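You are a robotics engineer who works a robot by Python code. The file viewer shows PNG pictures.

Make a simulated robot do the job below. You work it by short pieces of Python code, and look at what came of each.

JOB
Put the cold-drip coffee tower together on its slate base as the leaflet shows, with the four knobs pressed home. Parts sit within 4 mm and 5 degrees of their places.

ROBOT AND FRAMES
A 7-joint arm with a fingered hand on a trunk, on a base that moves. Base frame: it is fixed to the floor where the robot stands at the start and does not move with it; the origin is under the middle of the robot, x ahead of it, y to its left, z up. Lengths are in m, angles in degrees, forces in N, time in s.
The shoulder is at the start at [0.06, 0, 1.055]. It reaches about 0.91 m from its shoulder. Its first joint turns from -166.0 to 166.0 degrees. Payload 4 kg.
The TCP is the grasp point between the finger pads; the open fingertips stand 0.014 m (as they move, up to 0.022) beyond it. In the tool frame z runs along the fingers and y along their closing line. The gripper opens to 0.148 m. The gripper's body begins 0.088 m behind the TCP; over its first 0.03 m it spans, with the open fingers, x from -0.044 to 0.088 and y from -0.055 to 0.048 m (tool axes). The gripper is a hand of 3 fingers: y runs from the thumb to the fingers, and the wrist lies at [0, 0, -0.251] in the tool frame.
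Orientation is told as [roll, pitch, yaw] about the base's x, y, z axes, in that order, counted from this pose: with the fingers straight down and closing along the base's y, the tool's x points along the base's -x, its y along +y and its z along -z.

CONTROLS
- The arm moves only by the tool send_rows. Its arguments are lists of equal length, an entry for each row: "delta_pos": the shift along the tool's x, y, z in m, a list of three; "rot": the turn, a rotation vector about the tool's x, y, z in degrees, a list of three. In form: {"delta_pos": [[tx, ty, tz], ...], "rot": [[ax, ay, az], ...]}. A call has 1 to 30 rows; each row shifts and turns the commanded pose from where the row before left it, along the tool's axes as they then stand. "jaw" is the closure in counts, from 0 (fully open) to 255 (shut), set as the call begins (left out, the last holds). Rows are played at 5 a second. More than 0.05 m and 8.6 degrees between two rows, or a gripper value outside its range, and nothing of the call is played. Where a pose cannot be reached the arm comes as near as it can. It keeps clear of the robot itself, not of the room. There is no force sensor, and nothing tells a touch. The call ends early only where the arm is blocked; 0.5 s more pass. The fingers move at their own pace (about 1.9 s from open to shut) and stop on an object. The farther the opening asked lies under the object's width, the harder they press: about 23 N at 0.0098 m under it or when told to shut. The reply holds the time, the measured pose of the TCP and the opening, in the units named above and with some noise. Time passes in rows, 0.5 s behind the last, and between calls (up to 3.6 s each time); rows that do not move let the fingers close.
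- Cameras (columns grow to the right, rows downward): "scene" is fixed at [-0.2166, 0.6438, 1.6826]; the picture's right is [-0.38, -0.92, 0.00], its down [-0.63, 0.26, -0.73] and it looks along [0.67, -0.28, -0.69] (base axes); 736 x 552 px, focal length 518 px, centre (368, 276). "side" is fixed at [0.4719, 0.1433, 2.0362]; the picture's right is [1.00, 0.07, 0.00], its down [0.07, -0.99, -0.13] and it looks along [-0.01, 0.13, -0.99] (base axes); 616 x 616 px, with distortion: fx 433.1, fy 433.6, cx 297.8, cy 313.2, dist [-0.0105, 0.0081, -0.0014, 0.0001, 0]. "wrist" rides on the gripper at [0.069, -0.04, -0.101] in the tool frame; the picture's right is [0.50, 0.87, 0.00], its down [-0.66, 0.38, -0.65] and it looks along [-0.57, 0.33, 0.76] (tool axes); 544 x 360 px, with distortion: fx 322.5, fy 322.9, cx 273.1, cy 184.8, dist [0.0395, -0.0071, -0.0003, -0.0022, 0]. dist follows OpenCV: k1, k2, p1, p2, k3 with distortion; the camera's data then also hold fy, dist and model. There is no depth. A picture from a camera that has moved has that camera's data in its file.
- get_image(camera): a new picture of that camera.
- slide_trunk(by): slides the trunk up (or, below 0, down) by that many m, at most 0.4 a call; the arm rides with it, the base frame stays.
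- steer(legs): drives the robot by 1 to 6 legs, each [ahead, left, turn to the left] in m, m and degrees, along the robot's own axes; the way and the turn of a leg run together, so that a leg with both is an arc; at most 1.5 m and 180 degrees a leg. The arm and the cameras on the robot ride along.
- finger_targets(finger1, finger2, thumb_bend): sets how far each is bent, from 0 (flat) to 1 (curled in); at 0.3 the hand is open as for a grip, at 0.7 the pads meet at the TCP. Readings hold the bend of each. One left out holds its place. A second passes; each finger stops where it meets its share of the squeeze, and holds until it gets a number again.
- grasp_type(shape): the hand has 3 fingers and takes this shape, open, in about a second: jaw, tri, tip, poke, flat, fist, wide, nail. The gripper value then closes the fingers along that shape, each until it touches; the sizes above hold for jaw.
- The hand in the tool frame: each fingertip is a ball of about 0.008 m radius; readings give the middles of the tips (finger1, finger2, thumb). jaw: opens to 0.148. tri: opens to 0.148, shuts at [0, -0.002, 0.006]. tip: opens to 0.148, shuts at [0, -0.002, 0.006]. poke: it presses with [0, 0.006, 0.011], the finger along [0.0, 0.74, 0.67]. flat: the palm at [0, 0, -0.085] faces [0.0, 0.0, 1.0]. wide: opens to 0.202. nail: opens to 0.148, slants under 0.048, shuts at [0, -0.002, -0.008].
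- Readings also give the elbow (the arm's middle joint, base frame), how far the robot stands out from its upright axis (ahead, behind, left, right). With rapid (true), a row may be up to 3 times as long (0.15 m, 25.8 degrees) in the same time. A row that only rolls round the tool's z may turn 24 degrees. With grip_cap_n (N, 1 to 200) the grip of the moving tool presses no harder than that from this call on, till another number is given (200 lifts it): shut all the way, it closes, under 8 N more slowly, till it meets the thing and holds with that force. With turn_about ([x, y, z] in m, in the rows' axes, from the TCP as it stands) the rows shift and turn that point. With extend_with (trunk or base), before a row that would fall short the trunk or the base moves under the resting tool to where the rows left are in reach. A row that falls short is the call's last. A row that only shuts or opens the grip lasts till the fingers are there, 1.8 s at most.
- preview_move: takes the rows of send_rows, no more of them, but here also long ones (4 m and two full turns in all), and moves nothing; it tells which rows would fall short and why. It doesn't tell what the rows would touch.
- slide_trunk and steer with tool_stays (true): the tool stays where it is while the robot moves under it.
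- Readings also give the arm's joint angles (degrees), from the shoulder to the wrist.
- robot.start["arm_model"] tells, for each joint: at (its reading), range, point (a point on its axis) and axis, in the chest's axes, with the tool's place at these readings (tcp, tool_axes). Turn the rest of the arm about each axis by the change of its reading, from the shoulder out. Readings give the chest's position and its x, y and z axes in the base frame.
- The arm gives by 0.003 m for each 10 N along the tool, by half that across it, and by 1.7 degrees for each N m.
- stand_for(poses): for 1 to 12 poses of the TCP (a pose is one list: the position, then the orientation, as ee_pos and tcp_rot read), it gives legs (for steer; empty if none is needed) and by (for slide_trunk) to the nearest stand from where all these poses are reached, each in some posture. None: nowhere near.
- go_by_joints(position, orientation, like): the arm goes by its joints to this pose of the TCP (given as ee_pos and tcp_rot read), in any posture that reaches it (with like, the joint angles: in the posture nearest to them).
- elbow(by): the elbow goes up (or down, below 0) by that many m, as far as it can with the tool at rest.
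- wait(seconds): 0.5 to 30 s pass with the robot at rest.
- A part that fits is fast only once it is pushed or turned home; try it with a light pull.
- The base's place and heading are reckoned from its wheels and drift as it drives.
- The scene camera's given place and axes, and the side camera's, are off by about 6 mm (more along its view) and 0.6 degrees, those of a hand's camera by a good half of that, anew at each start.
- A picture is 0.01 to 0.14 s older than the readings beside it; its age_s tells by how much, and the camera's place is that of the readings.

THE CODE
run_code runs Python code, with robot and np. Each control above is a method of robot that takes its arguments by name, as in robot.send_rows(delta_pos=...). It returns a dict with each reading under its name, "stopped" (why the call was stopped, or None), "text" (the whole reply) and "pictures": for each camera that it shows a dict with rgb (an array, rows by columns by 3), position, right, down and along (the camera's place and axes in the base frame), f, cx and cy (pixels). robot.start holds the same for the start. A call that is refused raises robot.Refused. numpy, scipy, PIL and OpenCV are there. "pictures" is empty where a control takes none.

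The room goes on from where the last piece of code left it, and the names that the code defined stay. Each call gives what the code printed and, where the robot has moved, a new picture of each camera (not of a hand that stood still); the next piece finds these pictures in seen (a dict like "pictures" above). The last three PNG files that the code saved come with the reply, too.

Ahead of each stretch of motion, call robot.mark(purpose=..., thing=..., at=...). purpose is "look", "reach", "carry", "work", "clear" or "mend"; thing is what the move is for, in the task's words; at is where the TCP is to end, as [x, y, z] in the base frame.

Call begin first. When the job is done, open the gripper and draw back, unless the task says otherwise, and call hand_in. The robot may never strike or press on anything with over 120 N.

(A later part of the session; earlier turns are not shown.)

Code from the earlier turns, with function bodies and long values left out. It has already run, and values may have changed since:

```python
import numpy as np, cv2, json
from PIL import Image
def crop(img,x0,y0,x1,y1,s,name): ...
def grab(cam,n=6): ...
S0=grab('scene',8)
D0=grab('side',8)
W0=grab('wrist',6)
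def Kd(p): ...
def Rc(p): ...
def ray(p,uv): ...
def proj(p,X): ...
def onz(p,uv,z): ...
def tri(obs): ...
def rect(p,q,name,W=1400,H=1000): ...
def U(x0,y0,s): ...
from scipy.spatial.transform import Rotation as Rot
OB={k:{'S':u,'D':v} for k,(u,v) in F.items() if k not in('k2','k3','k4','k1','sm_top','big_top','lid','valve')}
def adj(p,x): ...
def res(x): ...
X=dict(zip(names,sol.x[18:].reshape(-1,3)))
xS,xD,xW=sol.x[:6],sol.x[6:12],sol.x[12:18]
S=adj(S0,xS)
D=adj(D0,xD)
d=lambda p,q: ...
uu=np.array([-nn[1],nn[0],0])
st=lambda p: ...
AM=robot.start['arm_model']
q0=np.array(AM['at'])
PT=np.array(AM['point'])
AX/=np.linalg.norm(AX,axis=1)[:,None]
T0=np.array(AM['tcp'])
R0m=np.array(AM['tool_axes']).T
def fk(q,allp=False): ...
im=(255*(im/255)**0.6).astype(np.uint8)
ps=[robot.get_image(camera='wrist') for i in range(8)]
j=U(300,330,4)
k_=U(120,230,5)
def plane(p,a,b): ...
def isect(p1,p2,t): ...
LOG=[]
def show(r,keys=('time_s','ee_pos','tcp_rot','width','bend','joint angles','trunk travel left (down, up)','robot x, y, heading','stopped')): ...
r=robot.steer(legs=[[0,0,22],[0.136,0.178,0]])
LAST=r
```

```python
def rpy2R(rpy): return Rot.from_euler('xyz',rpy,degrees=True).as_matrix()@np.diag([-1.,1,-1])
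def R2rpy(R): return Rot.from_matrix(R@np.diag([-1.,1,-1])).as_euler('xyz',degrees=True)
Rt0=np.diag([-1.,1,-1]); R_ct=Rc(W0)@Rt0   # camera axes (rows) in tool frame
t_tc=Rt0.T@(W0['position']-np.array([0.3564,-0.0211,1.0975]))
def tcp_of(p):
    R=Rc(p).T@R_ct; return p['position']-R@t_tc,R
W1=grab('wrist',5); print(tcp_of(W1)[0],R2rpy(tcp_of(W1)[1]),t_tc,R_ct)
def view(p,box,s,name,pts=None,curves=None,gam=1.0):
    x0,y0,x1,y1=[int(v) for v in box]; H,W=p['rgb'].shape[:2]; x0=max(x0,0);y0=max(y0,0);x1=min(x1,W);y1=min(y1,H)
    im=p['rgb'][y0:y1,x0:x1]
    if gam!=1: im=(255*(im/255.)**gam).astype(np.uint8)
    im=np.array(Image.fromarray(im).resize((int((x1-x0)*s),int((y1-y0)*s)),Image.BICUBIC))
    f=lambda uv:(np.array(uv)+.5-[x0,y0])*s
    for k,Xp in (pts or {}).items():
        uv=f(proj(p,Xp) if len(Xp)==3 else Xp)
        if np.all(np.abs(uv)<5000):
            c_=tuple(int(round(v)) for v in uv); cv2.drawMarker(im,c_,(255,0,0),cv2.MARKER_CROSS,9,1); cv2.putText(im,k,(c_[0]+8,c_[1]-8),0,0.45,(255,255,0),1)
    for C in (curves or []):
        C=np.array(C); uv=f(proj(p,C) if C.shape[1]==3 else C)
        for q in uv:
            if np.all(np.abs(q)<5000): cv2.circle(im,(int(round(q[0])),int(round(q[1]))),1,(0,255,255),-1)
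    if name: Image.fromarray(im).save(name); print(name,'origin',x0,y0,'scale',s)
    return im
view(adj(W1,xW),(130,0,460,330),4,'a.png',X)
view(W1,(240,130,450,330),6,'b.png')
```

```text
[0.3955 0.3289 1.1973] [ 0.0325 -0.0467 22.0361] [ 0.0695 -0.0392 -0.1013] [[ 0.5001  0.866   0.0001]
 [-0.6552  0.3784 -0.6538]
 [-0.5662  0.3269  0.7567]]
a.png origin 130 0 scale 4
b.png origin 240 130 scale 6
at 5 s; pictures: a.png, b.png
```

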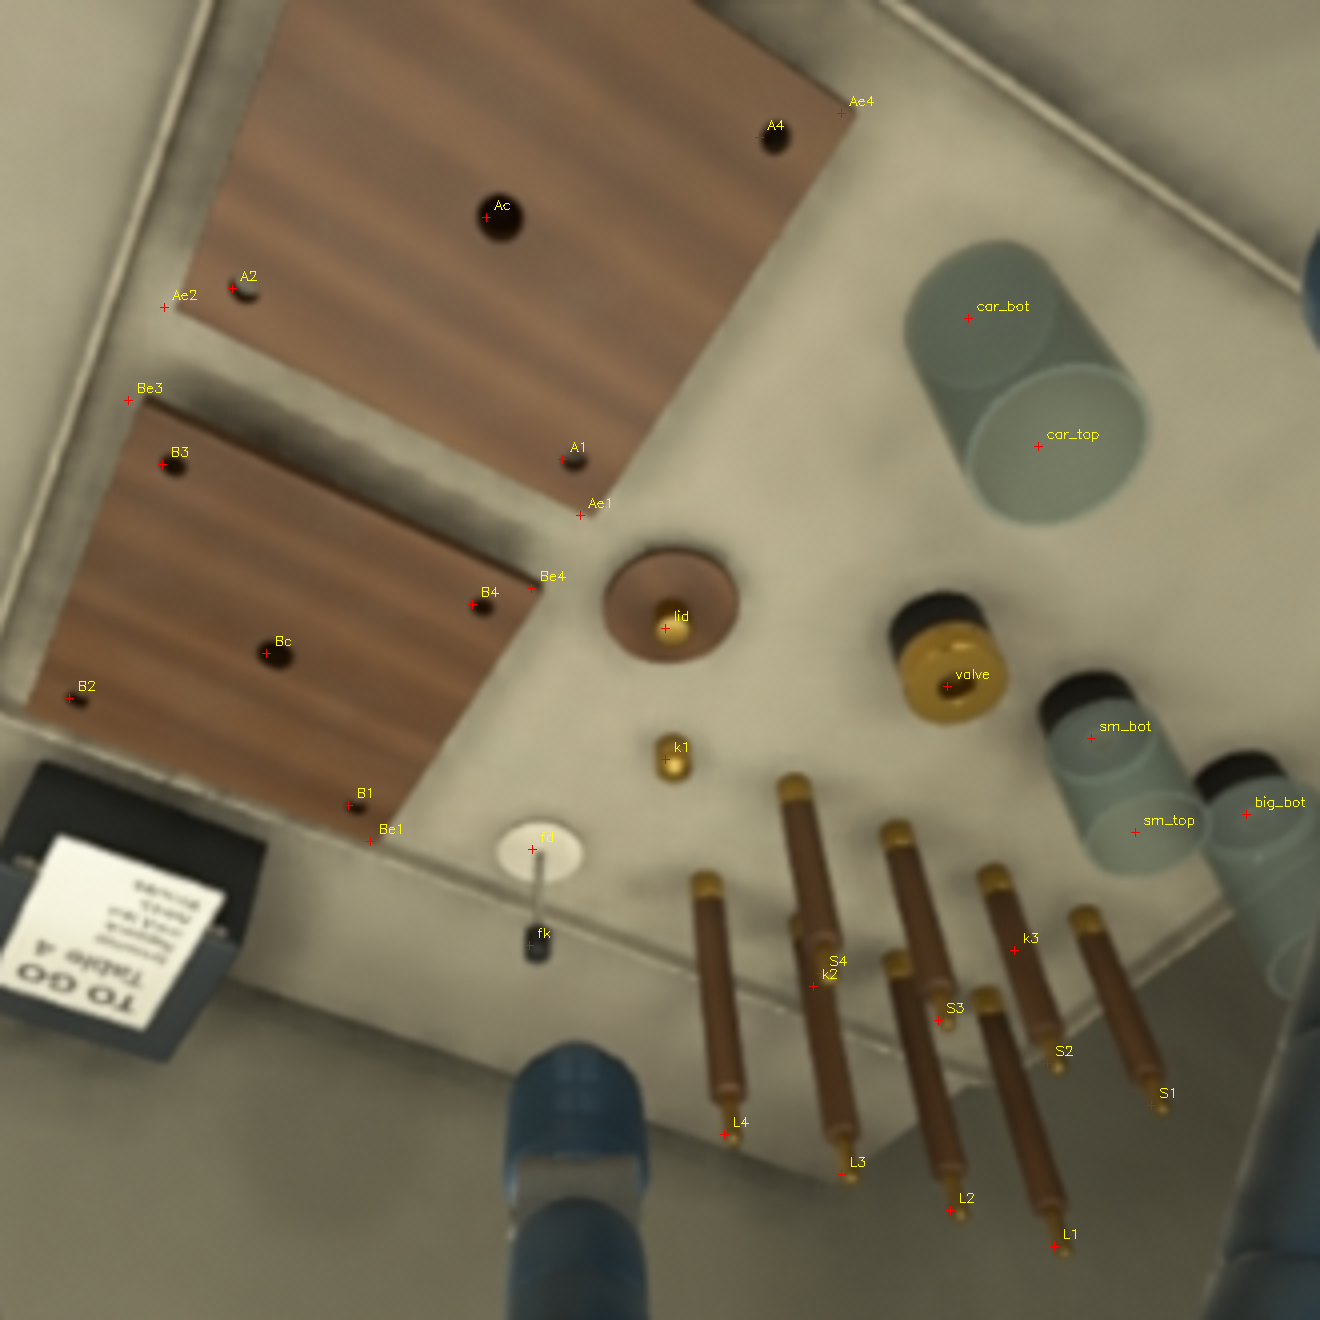

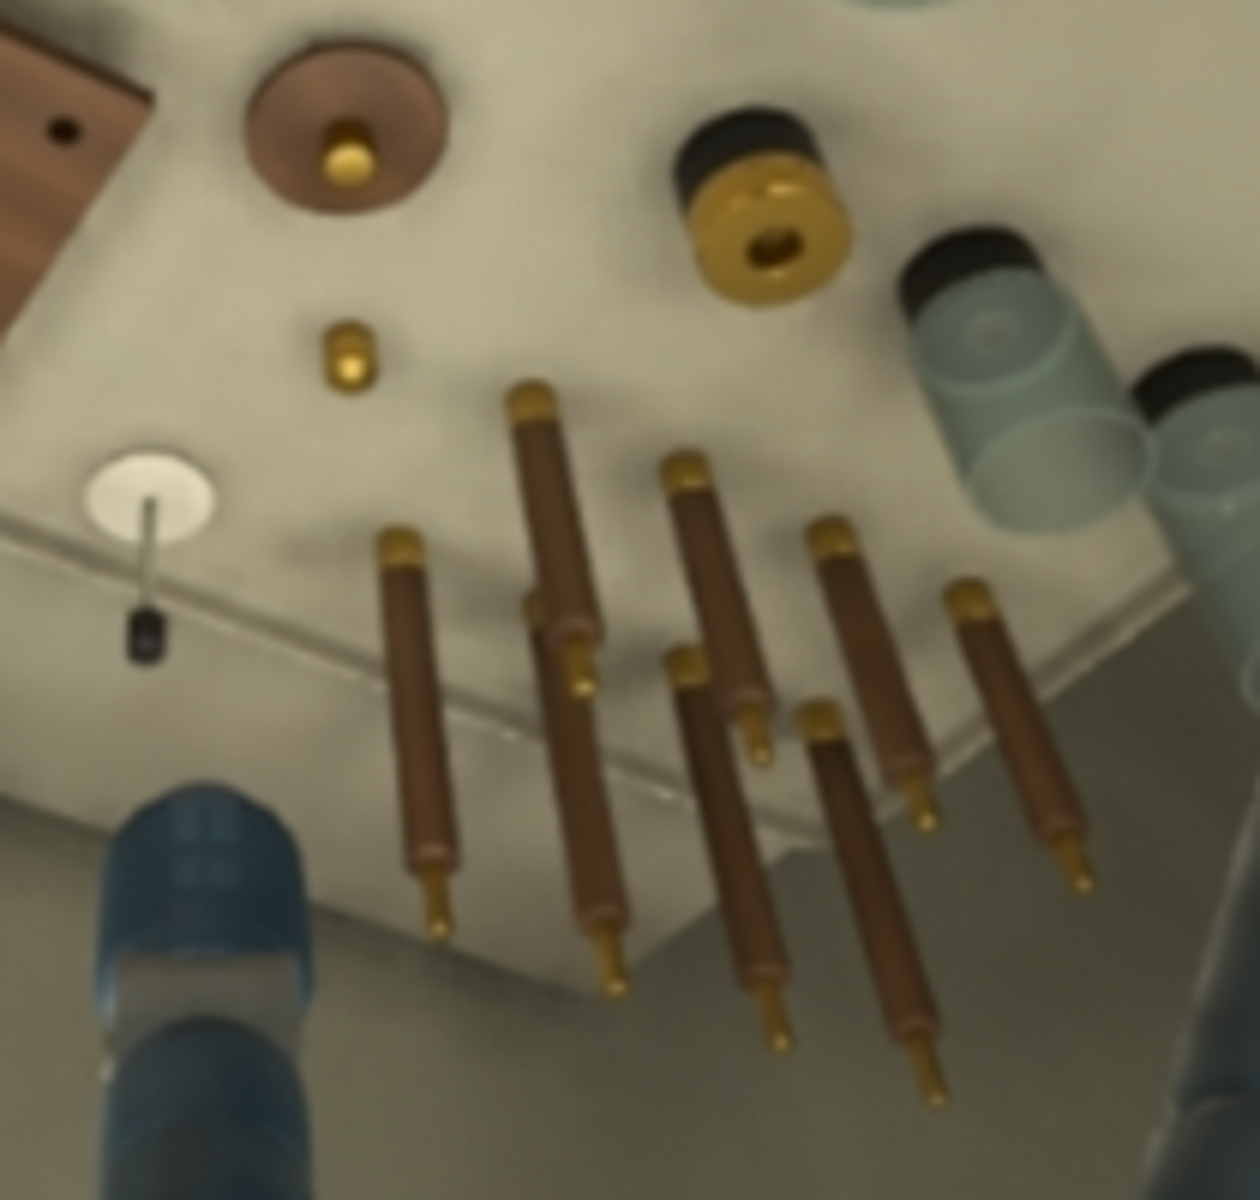

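```python
from scipy import ndimage as ndi
V={};PRI={}
def par(n,v,s): 
    V[n]=float(v);PRI[n]=(float(v),s)
def vec(n,k=3,V_=None): V_=V_ or V; return np.array([V_[n+str(i)] for i in range(k)])
def parv(n,v,s):
    s=np.broadcast_to(s,len(v))
    for i,x_ in enumerate(v): par(n+str(i),x_,s[i])
parv('cS',np.zeros(6),[.007]*3+[.009]*3);parv('cD',np.zeros(6),[.007]*3+[.009]*3);parv('cW',np.zeros(6),[.0025]*3+[.005]*3);parv('od',np.zeros(3),[.006,.006,.006])
PICS={'S0':(S0,'S'),'D0':(D0,'D'),'W0':(W0,'W0'),'W1':(W1,'W')}
def rv(v):
    th=np.linalg.norm(v)
    if th<1e-12: return np.eye(3)
    k=v/th;K=np.array([[0,-k[2],k[1]],[k[2],0,-k[0]],[-k[1],k[0],0]]);return np.eye(3)+np.sin(th)*K+(1-np.cos(th))*K@K
def Rz(a): return rv(np.array([0,0,np.radians(a)]))
def cam(n,V_=None):
    V_=V_ or V; p,kind=PICS[n]
    if 'R' not in p: p['R']=Rc(p)
    if kind in 'SD':
        x=vec('c'+kind,6,V_); pos=p['position']+x[:3]; R=p['R']@rv(x[3:]).T
    else:
        x=vec('cW',6,V_); pos=p['position']+x[:3]@p['R']; R=rv(x[3:])@p['R']
        if kind=='W0':
            o=vec('od',3,V_); Q=rv(np.array([0,0,o[2]])); pos=Q@pos+[o[0],o[1],0]; R=R@Q.T
        if 'n'+n+'0' in V_:
            x=vec('n'+n,6,V_); pos=pos+x[:3]; R=R@rv(x[3:]).T
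    q={k:p[k] for k in p if k not in('position','right','down','along')}; q['position']=pos; q['R']=R; q['right'],q['down'],q['along']=R; return q
def pj(p,Xw):
    Y=(np.atleast_2d(Xw)-p['position'])@p['R'].T; x=Y[:,0]/Y[:,2];y=Y[:,1]/Y[:,2]
    if 'dist' in p:
        k1,k2,p1,p2,k3=p['dist'];r2=x*x+y*y;c_=1+k1*r2+k2*r2*r2
        x,y=x*c_+2*p1*x*y+p2*(r2+2*x*x),y*c_+p1*(r2+2*y*y)+2*p2*x*y
    return np.c_[p['f']*x+p['cx'],p.get('fy',p['f'])*y+p['cy']]
# models
par('zt',0.824,.01)
par('Lh',0.132,.02);par('Sh',0.099,.02);par('pr',0.009,.003);par('tr',0.004,.002);par('th',0.023,.01)
for k in ['L1','L2','L3','L4','S1','S2','S3','S4','k1','k2','k3','k4','valve','lid','fk','car_top','sm_top','big_top']: parv(k+'_',X[k][:2],.02)
for k,c_ in (('A','Ac'),('B','Bc')): parv(k+'_',[*X[c_][:2],np.radians(22.6)],[.02,.02,.1]); par(k+'hr',.005,.003); par(k+'cr',.008,.004)
par('zb',0.856,.01);par('hs',0.065,.003);par('bs',0.0835,.003);par('bt',0.008,.004)
pc=(X['Pa']+X['Pb']+X['Pc']+X['Pd'])/4; dd=X['Pa']-X['Pd']+X['Pb']-X['Pc']
parv('P_',[*pc[:2],np.arctan2(dd[1],dd[0])],[.02,.02,.1]);par('zs',0.841,.01);par('ph',0.014,.005);par('ss',0.089,.004)
def loc(V_,k,l,z):
    a=V_[k+'_2'] if k+'_2' in V_ else 0.; l=np.atleast_2d(l); c_,s_=np.cos(a),np.sin(a)
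    return np.c_[V_[k+'_0']+c_*l[:,0]-s_*l[:,1],V_[k+'_1']+s_*l[:,0]+c_*l[:,1],np.broadcast_to(z,len(l))]
SG={'1':(1,1),'2':(1,-1),'3':(-1,-1),'4':(-1,1),'c':(0,0),'b':(1,1),'a':(1,-1),'d':(-1,-1)}
PG={'b':(1,1),'a':(1,-1),'d':(-1,-1),'c':(-1,1)}
def pt(k):
    if k[0] in 'AB' and len(k)==2: return lambda V_:loc(V_,k[0],np.array(SG[k[1]])*V_['hs'],V_['zb'])
    if k[:2] in('Ae','Be'): return lambda V_:loc(V_,k[0],np.array(SG[k[2]])*V_['bs'],V_['zb'])
    if k[0]=='P': return lambda V_:loc(V_,'P',np.array(PG[k[1]])*V_['hs'],V_['zs']+V_['ph'])
    if k[0]=='C' and len(k)==2: return lambda V_:loc(V_,'P',np.array(PG[k[1]])*V_['ss'],V_['zs'])
    if k[0] in 'LS': return lambda V_:loc(V_,k,[0,0],V_['zt']+V_[k[0]+'h']+V_['th'])
MEAS={}
def addpt(pic,k,uv,sig=0.4,f=None): MEAS[(pic,'pt',k)]=(pic,f or pt(k),None,np.atleast_2d(uv),sig)
for k in OB:
    if k in('Cbb','Ccb','ring') or k[:2] in('lf','fk','fd','ca','sm','bi'): continue
    for c_,uv in OB[k].items(): addpt(c_+'0',k,uv,0.4 if c_!='W' else 0.5)
m=U(130,0,4)
for k,uv in {'Ac':(500,217),'A4':(775,136),'A1':(573,459),'A2':(245,290),'Bc':(275,654),'B3':(173,464),'B4':(482,605),'B2':(78,700),'B1':(357,806),'Ae4':(858,114),'Ae2':(177,309),'Ae1':(594,519),'L4':(733,1137),'L3':(850,1177),'L2':(961,1215),'L1':(1064,1250),'S4':(829,976),'S3':(947,1023),'S2':(1058,1067),'S1':(1162,1108)}.items(): addpt('W1',k,m(*uv),0.5)
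def resid(V_,keys):
    cs={};r=[]
    for k in keys:
        pic,f,n,q,sig=MEAS[k]
        if pic not in cs: cs[pic]=cam(pic,V_)
        d_=pj(cs[pic],f(V_))-q
        r.append(d_.ravel()/sig if n is None else (d_*n).sum(1)/sig)
    return r
class Track(dict):
    def __init__(s,d): super().__init__(d); s.used=set()
    def __getitem__(s,k): s.used.add(k); return dict.__getitem__(s,k)
def solve(free=None,keys=None,it=4,rep=False):
    keys=list(MEAS) if keys is None else keys
    dep={}
    for i,k in enumerate(keys):
        T=Track(V); resid(T,[k])
        for n in T.used: dep.setdefault(n,[]).append(i)
    fr=[n for n in V if n in dep and (free is None or any(n.startswith(f) for f in free))]
    for _ in range(it):
        r=resid(V,keys); off=np.r_[0,np.cumsum([len(x) for x in r])]; r0=np.concatenate(r); J=np.zeros((len(r0),len(fr)))
        for j,n in enumerate(fr):
            V2=dict(V);V2[n]+=1e-6
            for i,x in zip(dep[n],resid(V2,[keys[i] for i in dep[n]])): J[off[i]:off[i+1],j]=(x-r[i])/1e-6
        w=1/(1+(r0/1.5)**2)**(0.5 if _<1 else 1)
        ps=np.array([PRI[n][1] for n in fr]); pm=np.array([PRI[n][0]-V[n] for n in fr])
        H=J.T@(J*w[:,None])+np.diag(1/ps**2); dx=np.linalg.solve(H,-J.T@(w*r0)+pm/ps**2)
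        for n,x in zip(fr,dx): V[n]+=x
    global SD; SD=dict(zip(fr,np.sqrt(np.diag(np.linalg.inv(H)))))
    r=resid(V,keys)
    if rep:
        by={}
        for k,x in zip(keys,r): by.setdefault(k[0],[]).append(x*MEAS[k][4])
        print({p_:round(float(np.median(np.abs(np.concatenate(v)))),2) for p_,v in by.items()})
def pv(*pre):
    for p_ in pre: print(p_,' '.join('%s=%.4f(%.1f)'%(n[len(p_):],V[n],1000*SD.get(n,0)) for n in V if n.startswith(p_)))
solve(it=6,rep=True); pv('cS','cD','cW','od','z','A','B','P_','L','S','hs','bs','ph','ss','th')
```

```text
{'S0': 0.12, 'D0': 0.13, 'W0': 0.13, 'W1': 0.13}
cS 0=-0.0069(3.9) 1=0.0015(3.7) 2=0.0040(3.3) 3=-0.0021(2.0) 4=0.0006(2.5) 5=-0.0056(3.7)
cD 0=-0.0009(4.9) 1=-0.0035(3.8) 2=-0.0009(4.2) 3=0.0027(2.9) 4=0.0032(4.2) 5=0.0004(3.6)
cW 0=-0.0011(2.2) 1=0.0001(2.2) 2=0.0006(2.1) 3=-0.0037(2.3) 4=-0.0009(3.1) 5=0.0005(3.1)
od 0=-0.0027(1.7) 1=0.0031(2.2) 2=-0.0009(1.8)
z t=0.8239(8.7) b=0.8555(3.2) s=0.8411(3.4)
A _0=0.4584(2.5) _1=0.3695(2.2) _2=0.3942(4.0) hr=0.0050(0.0) cr=0.0080(0.0)
B _0=0.6507(3.0) _1=0.4494(2.5) _2=0.3964(4.2) hr=0.0050(0.0) cr=0.0080(0.0)
P_ 0=0.5985(3.4) 1=-0.1274(3.5) 2=0.6130(4.2)
L h=0.1321(10.1) 1_0=0.5274(3.2) 1_1=0.8860(3.3) 2_0=0.5520(3.2) 2_1=0.8264(3.2) 3_0=0.5767(3.1) 3_1=0.7669(3.0) 4_0=0.6012(3.1) 4_1=0.7072(2.9)
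S h=0.0985(10.1) 1_0=0.4542(3.1) 1_1=0.8556(3.2) 2_0=0.4789(3.0) 2_1=0.7957(3.0) 3_0=0.5034(2.9) 3_1=0.7361(2.9) 4_0=0.5280(2.9) 4_1=0.6766(2.7)
hs =0.0655(0.3)
bs =0.0840(0.4)
ph =0.0133(0.7)
ss =0.0888(0.5)
th =0.0229(8.7)
at 5 s; pictures: none, as the robot has not moved
```

```python
def findedge(p,uv,n,rng=2.0,ch=None,pol=0,thr=4.):
    if 'F' not in p: p['F']=p['rgb'].astype(np.float32)
    s=np.arange(-rng-1,rng+1.01,0.25); tg=np.c_[-n[:,1],n[:,0]]; prof=0
    for o in (-0.7,0,0.7):
        Q=uv[:,None,:]+s[None,:,None]*n[:,None,:]+o*tg[:,None,:]
        prof=prof+np.stack([ndi.map_coordinates(p['F'][...,c_],[Q[...,1],Q[...,0]],order=1,mode='nearest') for c_ in range(3)],-1)/3
    G=ndi.gaussian_filter1d(prof,2.0,axis=1,order=1,mode='nearest')*4
    if ch is None: g_=np.linalg.norm(G,axis=2)/1.7
    else: g_=G@np.array(ch,float); g_=np.abs(g_) if pol==0 else g_*pol
    i=np.argmax(g_[:,4:-4],1)+4; I=np.arange(len(uv)); a_,b_,c_=g_[I,i-1],g_[I,i],g_[I,i+1]
    H,W=p['rgb'].shape[:2]
    ok=(b_>=a_)&(b_>=c_)&(b_>thr)&(uv[:,0]>3)&(uv[:,1]>3)&(uv[:,0]<W-4)&(uv[:,1]<H-4)
    o=s[i]+0.25*0.5*(a_-c_)/np.where(ok,a_-2*b_+c_-1e-9,-1)
    return uv+o[:,None]*n,ok
def ev(V_,x): return x(V_) if callable(x) else (V_[x] if isinstance(x,str) else x)
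def addcurve(pic,key,fn,A,n,rng,ch,pol,thr,sig,mask=None):
    p=cam(pic); uv=pj(p,fn(V,A)); q,ok=findedge(PICS[pic][0],uv,n,rng,ch,pol,thr)
    if mask is not None: ok&=mask(uv)
    MEAS.pop((pic,'e',key),None)
    if ok.sum()<3: return 0
    A2=A[ok]; MEAS[(pic,'e',key)]=(pic,lambda V_:fn(V_,A2),n[ok],q[ok],sig); return int(ok.sum())
def circ(pic,key,C,r,z,arc='all',rng=2.,ch=None,pol=0,thr=4.,sig=0.6,mask=None):
    p=cam(pic); c0=np.r_[C(V)[:2],ev(V,z)]; d_=p['position']-c0; a0=np.arctan2(d_[1],d_[0])
    half=np.arccos(min(1,ev(V,r)/max(np.hypot(*d_[:2]),1e-6)))
    N=int(np.clip(2*np.pi*ev(V,r)*p['f']/np.linalg.norm(d_)/2,10,60)); th=np.linspace(-np.pi,np.pi,N,endpoint=False)
    if arc=='near': th=th[np.abs(th)<half]
    if arc=='far': th=th[np.abs(th)>half]
    if len(th)<3: return 0
    th=th+a0
    fn=lambda V_,t:np.c_[C(V_)[0]+ev(V_,r)*np.cos(t),C(V_)[1]+ev(V_,r)*np.sin(t),np.full(len(t),ev(V_,z))]
    uv=pj(p,fn(V,th)); tg=pj(p,fn(V,th+1e-3))-uv; tg/=np.linalg.norm(tg,axis=1)[:,None]; n=np.c_[tg[:,1],-tg[:,0]]
    n*=np.sign(((uv-pj(p,c0))*n).sum(1))[:,None]
    return addcurve(pic,key,fn,th,n,rng,ch,pol,thr,sig,mask)
def sides(pic,key,C,r,z0,z1,rng=2.,ch=None,pol=0,thr=4.,sig=0.6,mask=None):
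    p=cam(pic); c0=np.r_[C(V)[:2],ev(V,z0)]; c1=np.r_[C(V)[:2],ev(V,z1)]; d_=p['position']-c0; a0=np.arctan2(d_[1],d_[0])
    if np.hypot(*d_[:2])<ev(V,r)*1.2: return 0
    half=np.arccos(ev(V,r)/np.hypot(*d_[:2])); N=int(np.clip(np.linalg.norm(pj(p,c0)-pj(p,c1))/2.5,2,20)); l=np.linspace(.1,.9,N)
    A=np.r_[np.c_[np.full(N,a0+half),l],np.c_[np.full(N,a0-half),l]]
    fn=lambda V_,A:np.c_[C(V_)[0]+ev(V_,r)*np.cos(A[:,0]),C(V_)[1]+ev(V_,r)*np.sin(A[:,0]),ev(V_,z0)*(1-A[:,1])+ev(V_,z1)*A[:,1]]
    uv=pj(p,fn(V,A)); tg=pj(p,fn(V,A+[0,1e-3]))-uv; tg/=np.linalg.norm(tg,axis=1)[:,None]; n=np.c_[tg[:,1],-tg[:,0]]
    n*=np.sign(((uv-pj(p,(c0+c1)/2))*n).sum(1))[:,None]
    return addcurve(pic,key,fn,A,n,rng,ch,pol,thr,sig,mask)
def line(pic,key,f0,f1,rng=2.,ch=None,pol=0,thr=4.,sig=0.7,mask=None,N=20):
    p=cam(pic); l=np.linspace(.04,.96,N); fn=lambda V_,l:np.ravel(f0(V_))[None]*(1-l[:,None])+np.ravel(f1(V_))[None]*l[:,None]
    uv=pj(p,fn(V,l)); tg=pj(p,fn(V,l+1e-3))-uv; tg/=np.linalg.norm(tg,axis=1)[:,None]; n=np.c_[tg[:,1],-tg[:,0]]
    return addcurve(pic,key,fn,l,n,rng,ch,pol,thr,sig,mask)
def CC(k): return lambda V_:np.array([V_[k+'_0'],V_[k+'_1']])
def CP(k): f=pt(k); return lambda V_:f(V_)[0]
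def ov(pic,box,s,name,gam=1.0,pts=None):
    p=cam(pic); im=view(p,box,s,None,pts,[f(V) for (pc_,f,n,q,sg) in MEAS.values() if pc_==pic],gam)
    Image.fromarray(im).save(name); print(name,'origin',max(int(box[0]),0),max(int(box[1]),0),'scale',s)
par('car_r',.028,.004);par('car_h',.101,.01);par('sm_r',.024,.004);par('sm_z0',.846,.01);par('sm_z1',.910,.01);par('big_r',.028,.004);par('big_z0',.846,.01);par('big_z1',.936,.01)
par('va_r',.021,.004);par('va_z0',.846,.01);par('va_z1',.866,.01);par('va_hr',.0075,.003);par('lid_r',.029,.004);par('lid_z',.836,.01);par('fd_r',.021,.004);par('fd_z',.827,.005)
par('ring_o',.037,.004);par('ring_i',.031,.004);par('ring_h',.003,.002)
def fit_post(pic,k,rng=2,mask=None):
    top=lambda V_:V_['zt']+V_[k[0]+'h']
    sides(pic,k+'s',CC(k),'pr',lambda V_:V_['zt']+.012,top,rng,ch=[.2,.4,.4],pol=1,thr=6,mask=mask)
    circ(pic,k+'b',CC(k),'pr','zt','near',rng,ch=[0,.3,.7],pol=1,thr=6,mask=mask)
def fit_board(pic,k,rng=2,mask=None,edges=True):
    for h_ in '1234c': circ(pic,k+h_,CP(k+h_),k+('cr' if h_=='c' else 'hr'),'zb','all',rng,ch=[1,0,0],pol=1,thr=8,mask=mask)
    if edges:
        for a_,b_ in ('12','23','34','41'):
            f0,f1=pt(k+'e'+a_),pt(k+'e'+b_); mid=(f0(V)+f1(V))[0]/2; out=mid-pt(k+'c')(V)[0]
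            if (cam(pic)['position']-mid)@out<0: line(pic,k+'e'+a_,f0,f1,rng,ch=[0,0,1],thr=6,mask=mask)
def fit_glass(pic,k,rng=2,mask=None):
    C=CC(k+'_top'); z0='zt' if k=='car' else k+'_z0'; z1=(lambda V_:V_['zt']+V_['car_h']) if k=='car' else k+'_z1'
    sides(pic,k+'s',C,k+'_r',z0,z1,rng,ch=[1,0,0],pol=1,mask=mask); circ(pic,k+'t',C,k+'_r',z1,'far',rng,ch=[1,0,0],pol=1,thr=3,mask=mask)
    if k=='car': circ(pic,k+'b',C,k+'_r',z0,'near',rng,ch=[1,0,0],pol=1,mask=mask)
def fit_misc(pic,rng=2,which='vlf',mask=None):
    if 'v' in which:
        circ(pic,'vat',CC('valve'),'va_r','va_z1','far',rng,ch=[0,0,1],pol=1,mask=mask); sides(pic,'vas',CC('valve'),'va_r','va_z0','va_z1',rng,ch=[0,0,1],pol=1,mask=mask)
        circ(pic,'vab',CC('valve'),'va_r','va_z0','near',rng,ch=[1,0,0],pol=-1,thr=15,mask=mask); circ(pic,'vah',CC('valve'),'va_hr','va_z1','all',rng,ch=[1,0,0],pol=1,thr=10,mask=mask)
    if 'l' in which: circ(pic,'lidt',CC('lid'),'lid_r','lid_z','far',rng,ch=[0,0,1],pol=1,mask=mask)
    if 'f' in which: circ(pic,'fdt',CC('fk'),'fd_r','fd_z','all',rng,ch=[0,0,1],pol=-1,thr=6,mask=mask)
for rr in (3,2,1.5):
    for pic in ('S0','D0','W1'):
        for k in ['L4','S4','S3','S2','S1','L3','L2','L1']:
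            if pic=='W1' and k in('L3','L2'): continue
            fit_post(pic,k,min(rr,2))
        for k in 'AB': fit_board(pic,k,min(rr,2))
        for k in ('car','sm','big'): fit_glass(pic,k,rr)
        fit_misc(pic,rr)
    solve(it=3,rep=True)
pv('cS','cD','cW','od','z','A','B','P_','L','S','hs','bs','pr','th','car','sm','big','va','lid','f')
ov('W1',(130,0,460,330),4,'a.png'); ov('S0',(60,230,440,470),3.6,'b.png')
```

```text
{'S0': 0.11, 'D0': 0.13, 'W0': 0.21, 'W1': 0.11}
{'S0': 0.13, 'D0': 0.13, 'W0': 0.2, 'W1': 0.11}
{'S0': 0.1, 'D0': 0.13, 'W0': 0.23, 'W1': 0.1}
cS 0=-0.0102(3.1) 1=0.0045(3.1) 2=0.0051(2.7) 3=-0.0040(1.1) 4=-0.0000(1.2) 5=-0.0070(3.5)
cD 0=0.0016(3.2) 1=-0.0000(2.9) 2=0.0049(3.7) 3=-0.0020(1.9) 4=0.0054(2.2) 5=0.0001(3.4)
cW 0=-0.0021(2.1) 1=-0.0001(1.9) 2=-0.0003(1.9) 3=-0.0057(1.2) 4=-0.0018(2.4) 5=-0.0003(2.7)
od 0=-0.0025(1.5) 1=0.0010(1.8) 2=-0.0006(1.4)
z t=0.8219(2.3) b=0.8542(2.2) s=0.8399(2.4)
A _0=0.4582(2.1) _1=0.3685(2.1) _2=0.3933(3.6) hr=0.0044(0.1) cr=0.0075(0.2)
B _0=0.6517(2.4) _1=0.4488(2.4) _2=0.3941(3.7) hr=0.0042(0.1) cr=0.0073(0.3)
P_ 0=0.5989(2.9) 1=-0.1311(3.0) 2=0.6124(4.1)
L h=0.1321(8.2) 1_0=0.5279(2.9) 1_1=0.8879(2.8) 2_0=0.5527(2.8) 2_1=0.8281(2.7) 3_0=0.5776(2.7) 3_1=0.7684(2.6) 4_0=0.6026(2.6) 4_1=0.7087(2.6)
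S h=0.0982(8.2) 1_0=0.4543(2.7) 1_1=0.8576(2.7) 2_0=0.4792(2.6) 2_1=0.7977(2.6) 3_0=0.5040(2.6) 3_1=0.7379(2.5) 4_0=0.5289(2.5) 4_1=0.6781(2.4)
hs =0.0658(0.2)
bs =0.0847(0.3)
pr =0.0085(0.1)
th =0.0227(8.2)
car _top_0=0.3468(2.1) _top_1=0.5160(2.1) _r=0.0284(0.1) _h=0.1013(0.7)
sm _top_0=0.3934(2.4) _top_1=0.7190(2.4) _r=0.0253(0.2) _z0=0.8460(10.0) _z1=0.9072(2.2)
big _top_0=0.3552(2.6) _top_1=0.8105(2.6) _r=0.0285(0.2) _z0=0.8458(10.0) _z1=0.9305(2.2)
va lve_0=0.4276(2.3) lve_1=0.6363(2.3) _r=0.0218(0.2) _z0=0.8465(2.3) _z1=0.8623(2.2) _hr=0.0076(0.2)
lid _0=0.5122(2.3) _1=0.5471(2.2) _r=0.0300(0.3) _z=0.8314(2.3)
f k_0=0.6561(2.6) k_1=0.6338(2.5) d_r=0.0215(0.2) d_z=0.8266(2.3)
a.png origin 130 0 scale 4
b.png origin 60 230 scale 3.6
at 5 s; pictures: a.png, b.png
```

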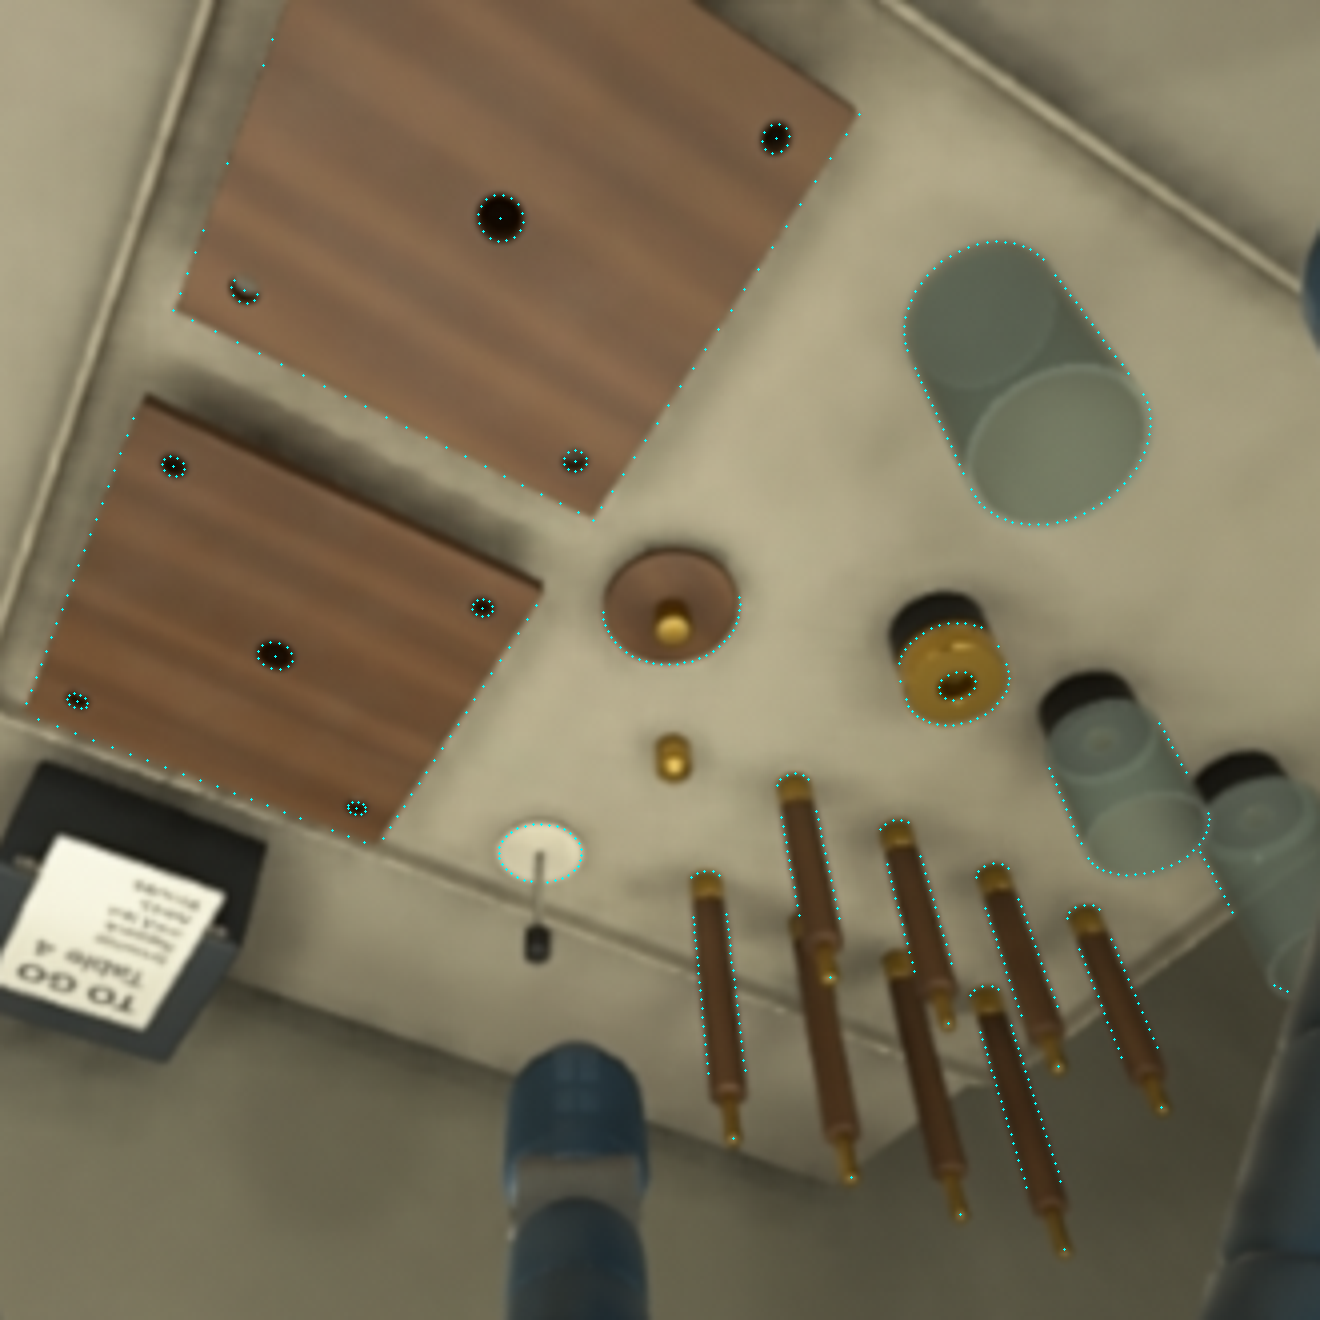

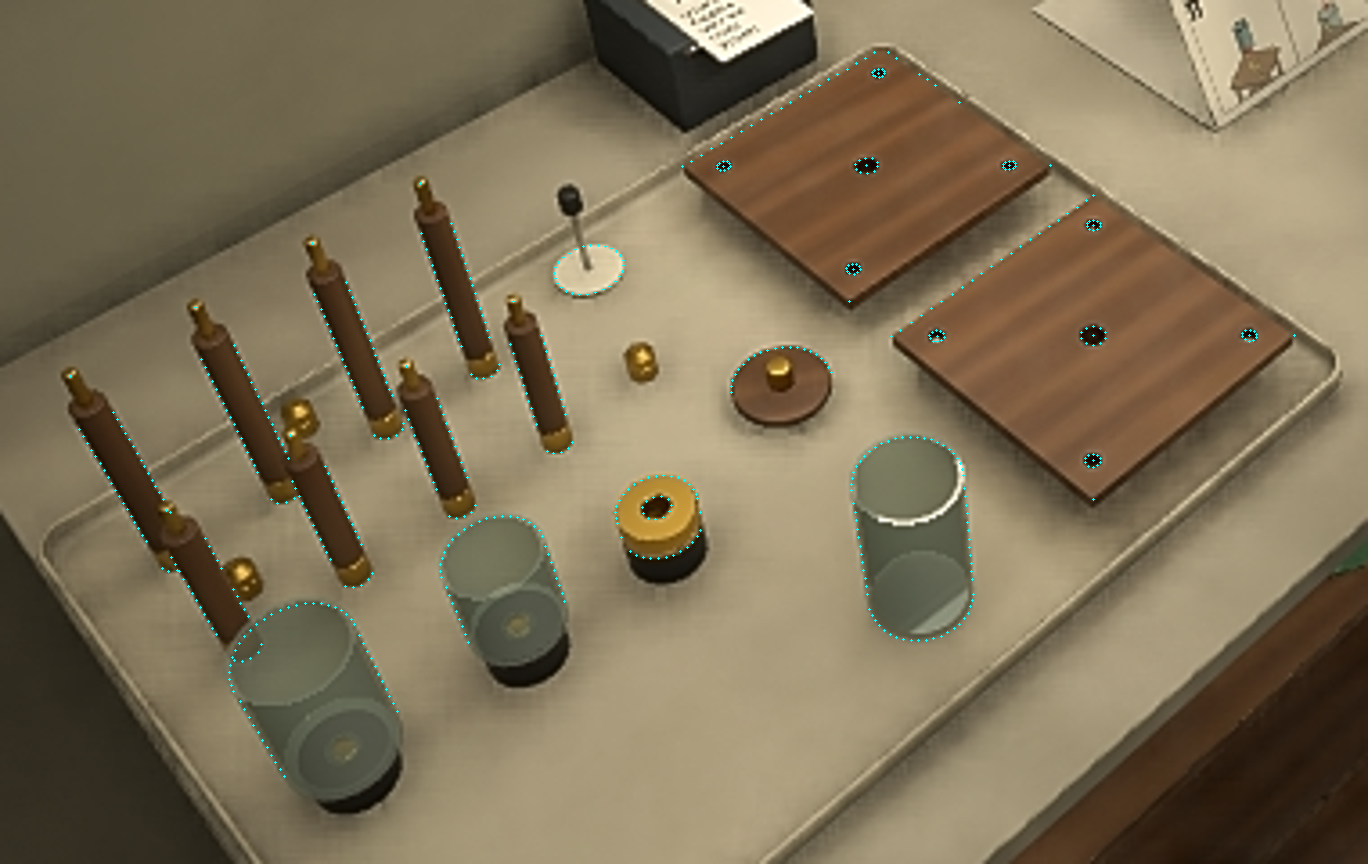

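```python
from scipy.spatial.transform import Slerp
def ori(beta,phi=0,alpha=0):
    a=np.radians(alpha); return rv(np.radians(phi)*np.array([np.sin(a),-np.cos(a),0]))@Rz(beta-210)@Rt0
def lg(R): return Rot.from_matrix(R).as_rotvec()
def mix(A,B,t): return A[0]*(1-t)+B[0]*t, A[1]@rv(t*lg(A[1].T@B[1]))
def now(): return tcp_of(robot.get_image(camera='wrist')['pictures']['wrist'])
def plan(way,start=None,acc=0.5,w=40.):
    # way: (p,R,blend,speed)
    A=[start or now()]+[(np.array(x[0],float),x[1]) for x in way]; bl=[0]+[x[2] for x in way]; sp=[x[3] for x in way]; n=len(way)
    L=[max(np.linalg.norm(A[i+1][0]-A[i][0]),1e-6) for i in range(n)]
    fa=[0]+[min(bl[i]/L[i],.5 if (i<n-1 and bl[i+1]>0) else .95) for i in range(1,n)]; fb=[min(bl[i+1]/L[i],.5 if (i>0 and bl[i]>0) else .95) for i in range(n-1)]+[0]
    P_=[];Sp=[]
    for i in range(n):
        for t in np.linspace(fa[i],1-fb[i],40): P_.append(mix(A[i],A[i+1],t));Sp.append(sp[i])
        if i<n-1:
            a_,c_=mix(A[i],A[i+1],1-fb[i]),mix(A[i+1],A[i+2],fa[i+1])
            for t in np.linspace(0,1,30)[1:-1]: P_.append(mix(mix(a_,A[i+1],t),mix(A[i+1],c_,t),t));Sp.append(sp[i]*(1-t)+sp[i+1]*t)
    ds=np.array([max(np.linalg.norm(P_[i+1][0]-P_[i][0]),np.degrees(np.linalg.norm(lg(P_[i][1].T@P_[i+1][1])))/w*.24,1e-7) for i in range(len(P_)-1)])
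    v=np.minimum(np.array(Sp),.24);v[0]=v[-1]=0.015
    for i in range(len(ds)): v[i+1]=min(v[i+1],np.sqrt(v[i]**2+2*acc*ds[i]))
    for i in range(len(ds))[::-1]: v[i]=min(v[i],np.sqrt(v[i+1]**2+2*acc*.7*ds[i]))
    T=np.r_[0,np.cumsum(2*ds/(v[1:]+v[:-1]))]; N=max(1,int(np.ceil(T[-1]/.2))); out=[A[0]]
    for t in np.linspace(0,T[-1],N+1)[1:]:
        i=min(np.searchsorted(T,t,side='right')-1,len(ds)-1); out.append(mix(P_[i],P_[i+1],min(1,(t-T[i])/(T[i+1]-T[i]))))
    return out
def torows(out):
    dp=[(out[i][1].T@(out[i+1][0]-out[i][0])).round(6).tolist() for i in range(len(out)-1)]
    dr=[np.degrees(lg(out[i][1].T@out[i+1][1])).round(4).tolist() for i in range(len(out)-1)]
    return dp,dr
def check(way,start=None,**k):
    out=plan(way,start,**k); dp,dr=torows(out); r=robot.preview_move(delta_pos=dp[:30],rot=dr[:30]); print(len(dp),'rows;',r['text'][:500]); return r
def state(r):
    global LAST; LAST=r
    pc_=r['pictures'].get('wrist') if r.get('pictures') else None
    p,R=tcp_of(pc_) if pc_ else now(); LOG.append((r,p,R))
    print('t',r['time_s'],'tcp',p,'rpy',R2rpy(R).round(2),'read-',((np.array(r['ee_pos'])-p)*1000).round(1),'w',r['width'],'bend',r['bend'],'q',r['joint angles'],'trunk',r['trunk travel left (down, up)'][1],'STOP' if r['stopped'] else '',r['stopped'] or '')
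    ex=[l for l in r['text'].split('\n') if l.split(':')[0] not in r]
    if ex: print(ex)
    return p,R
def go(way,jaw=None,cap=None,hold=0,start=None,pre=0,**k):
    out=plan(way,start,**k); out=[out[0]]*pre+out+[out[-1]]*hold; dp,dr=torows(out)
    assert len(dp)<=30,len(dp)
    t=robot.preview_move(delta_pos=dp,rot=dr)['text']
    assert t.startswith('every row is in reach'),t
    kw={}
    if jaw is not None: kw['jaw']=int(jaw)
    if cap is not None: kw['grip_cap_n']=cap
    r=robot.send_rows(delta_pos=dp,rot=dr,**kw); p,R=state(r)
    print('  rows',len(dp),'err mm',((p-out[-1][0])*1000).round(2),'deg',np.degrees(lg(R@out[-1][1].T)).round(2)); return r
def grip(jaw,cap=None,n=1):
    kw={} if cap is None else {'grip_cap_n':cap}
    r=robot.send_rows(delta_pos=[[0,0,0]]*n,rot=[[0,0,0]]*n,jaw=int(jaw),**kw); state(r); print('  tips',r['fingertips']); return r
JW=lambda w_: int(round(255*(1-w_/0.148)))
def snap(name,n=4):
    p=grab('wrist',n); PICS[name]=(p,'W'); parv('n'+name,np.zeros(6),[.0002]*3+[.0004]*3); return p
SH=np.array([0.0582+.06*.9273,0.2151+.06*.3743,1.1545])
az=lambda p: np.degrees(np.arctan2(p[1]-SH[1],p[0]-SH[0]))
cxy=CC('car_top')(V); Rg=ori(280)
robot.mark(purpose='reach',thing='carafe',at=[*cxy.round(4).tolist(),0.905])
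go([([*cxy,1.0],Rg,.07,.24),([*cxy,.905],Rg,0,.12)],jaw=JW(.095))
snap('W2'); view(cam('W2'),(0,0,544,360),2.4,'a.png',None,[[[cxy[0]+V['car_r']*np.cos(t),cxy[1]+V['car_r']*np.sin(t),z] for t in np.linspace(0,6.28,50)] for z in (V['zt'],V['zt']+V['car_h'])])
```

```text
t 7.9 tcp [0.3463 0.5162 0.9046] rpy [ 0.21  0.03 69.83] read- [-0.  -1.9  0.6] w 0.0959 bend [0.44, 0.44, 0.45] q [-156.5, -49.7, -117.1, 126.3, -64.8, 48.3, -55.0] trunk 0.001  
  rows 12 err mm [-0.48  0.21 -0.39] deg [ 0.05  0.21 -0.17]
a.png origin 0 0 scale 2.4
at 8 s; pictures: scene, wrist, side, a.png
```

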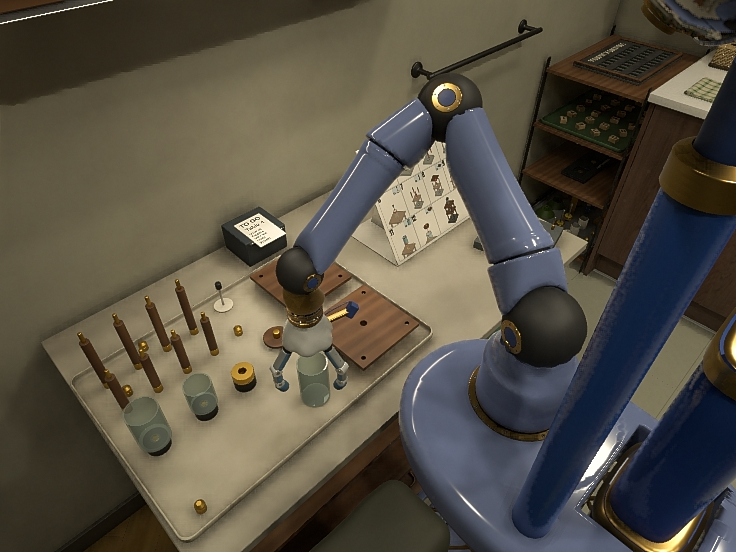

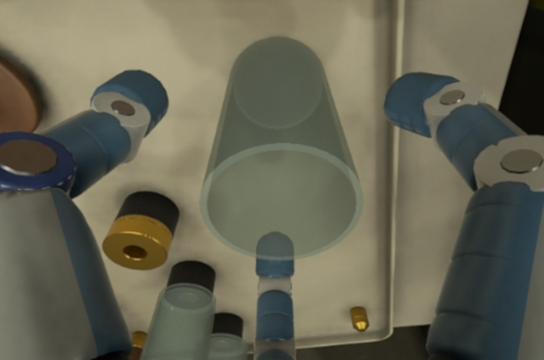

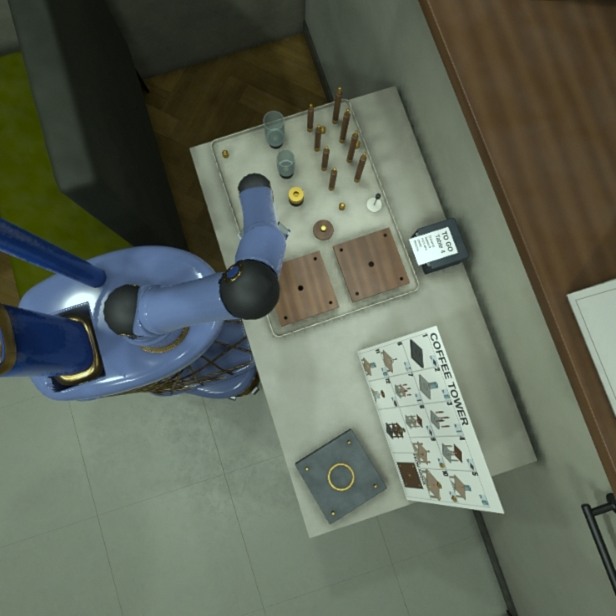

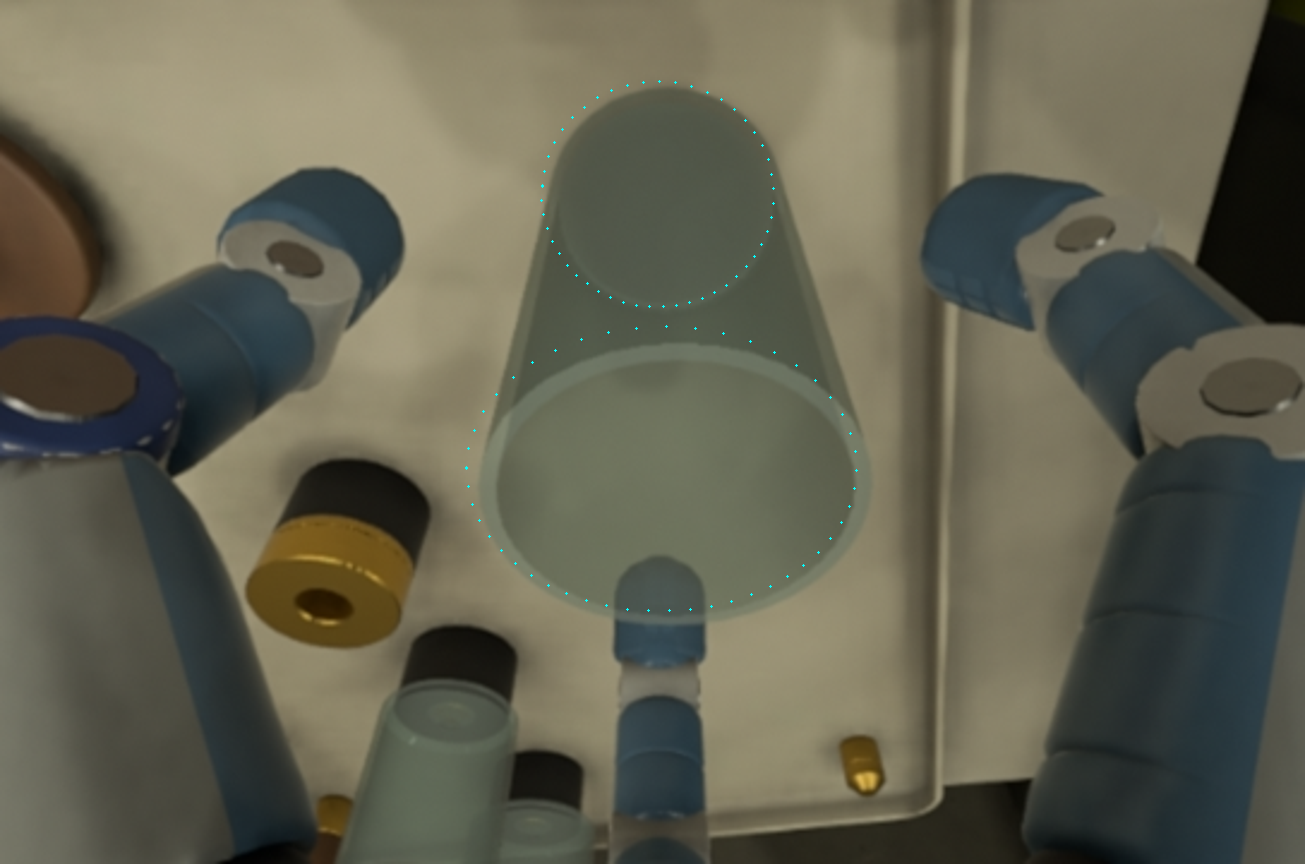

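```python
m=U(0,0,2.4)
addpt('W2','valve',m(324,605),0.7,lambda V_:loc(V_,'valve',[0,0],V_['va_z1']))
addpt('W2','cart',m(676,475),3,lambda V_:loc(V_,'car_top',[0,0],V_['zt']+V_['car_h']))
solve(it=2)
def rim(pic,k,rng,mask=None):
    z1=(lambda V_:V_['zt']+V_['car_h']) if k=='car' else k+'_z1'
    circ(pic,k+'tn',CC(k+'_top'),k+'_r',z1,'near',rng,ch=[.3,.4,.3],pol=-1,thr=3,mask=mask)
for rr in (5,3,1.5):
    fit_glass('W2','car',rr); rim('W2','car',rr); fit_misc('W2',min(rr,3),'v'); solve(it=3,rep=True)
    MEAS.pop(('W2','pt','cart'),None)
pv('cW','od','z','P_','L4','hs','car','va','nW2')
ov('W2',(80,20,400,340),4,'a.png')
print(now()[0], LAST['fingertips'])
```

```text
{'S0': 0.1, 'D0': 0.12, 'W0': 0.21, 'W1': 0.09, 'W2': 0.19}
{'S0': 0.11, 'D0': 0.12, 'W0': 0.21, 'W1': 0.1, 'W2': 0.17}
{'S0': 0.1, 'D0': 0.13, 'W0': 0.22, 'W1': 0.09, 'W2': 0.14}
cW 0=-0.0016(0.6) 1=-0.0027(1.3) 2=-0.0027(1.4) 3=-0.0049(1.1) 4=-0.0017(2.2) 5=0.0015(2.6)
od 0=-0.0012(1.1) 1=-0.0005(1.0) 2=-0.0008(1.4)
z t=0.8216(1.8) b=0.8538(1.8) s=0.8396(2.1)
P_ 0=0.5982(1.9) 1=-0.1341(1.7) 2=0.6137(4.0)
L4 _0=0.6005(1.4) _1=0.7073(1.6)
hs =0.0659(0.1)
car _top_0=0.3446(0.7) _top_1=0.5139(0.8) _r=0.0287(0.1) _h=0.1013(0.4)
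va lve_0=0.4256(1.1) lve_1=0.6346(1.1) _r=0.0217(0.1) _z0=0.8453(1.8) _z1=0.8612(1.8) _hr=0.0077(0.1)
nW2 0=0.0000(0.2) 1=-0.0000(0.2) 2=0.0000(0.2) 3=0.0002(0.4) 4=-0.0001(0.4) 5=-0.0000(0.4)
a.png origin 80 20 scale 4
[0.3463 0.5162 0.9046] [[0.0485, 0.028, 0.0059], [-0.0475, 0.0278, 0.0056], [0.0001, -0.0559, 0.0061]]
at 8 s; pictures: a.png
```

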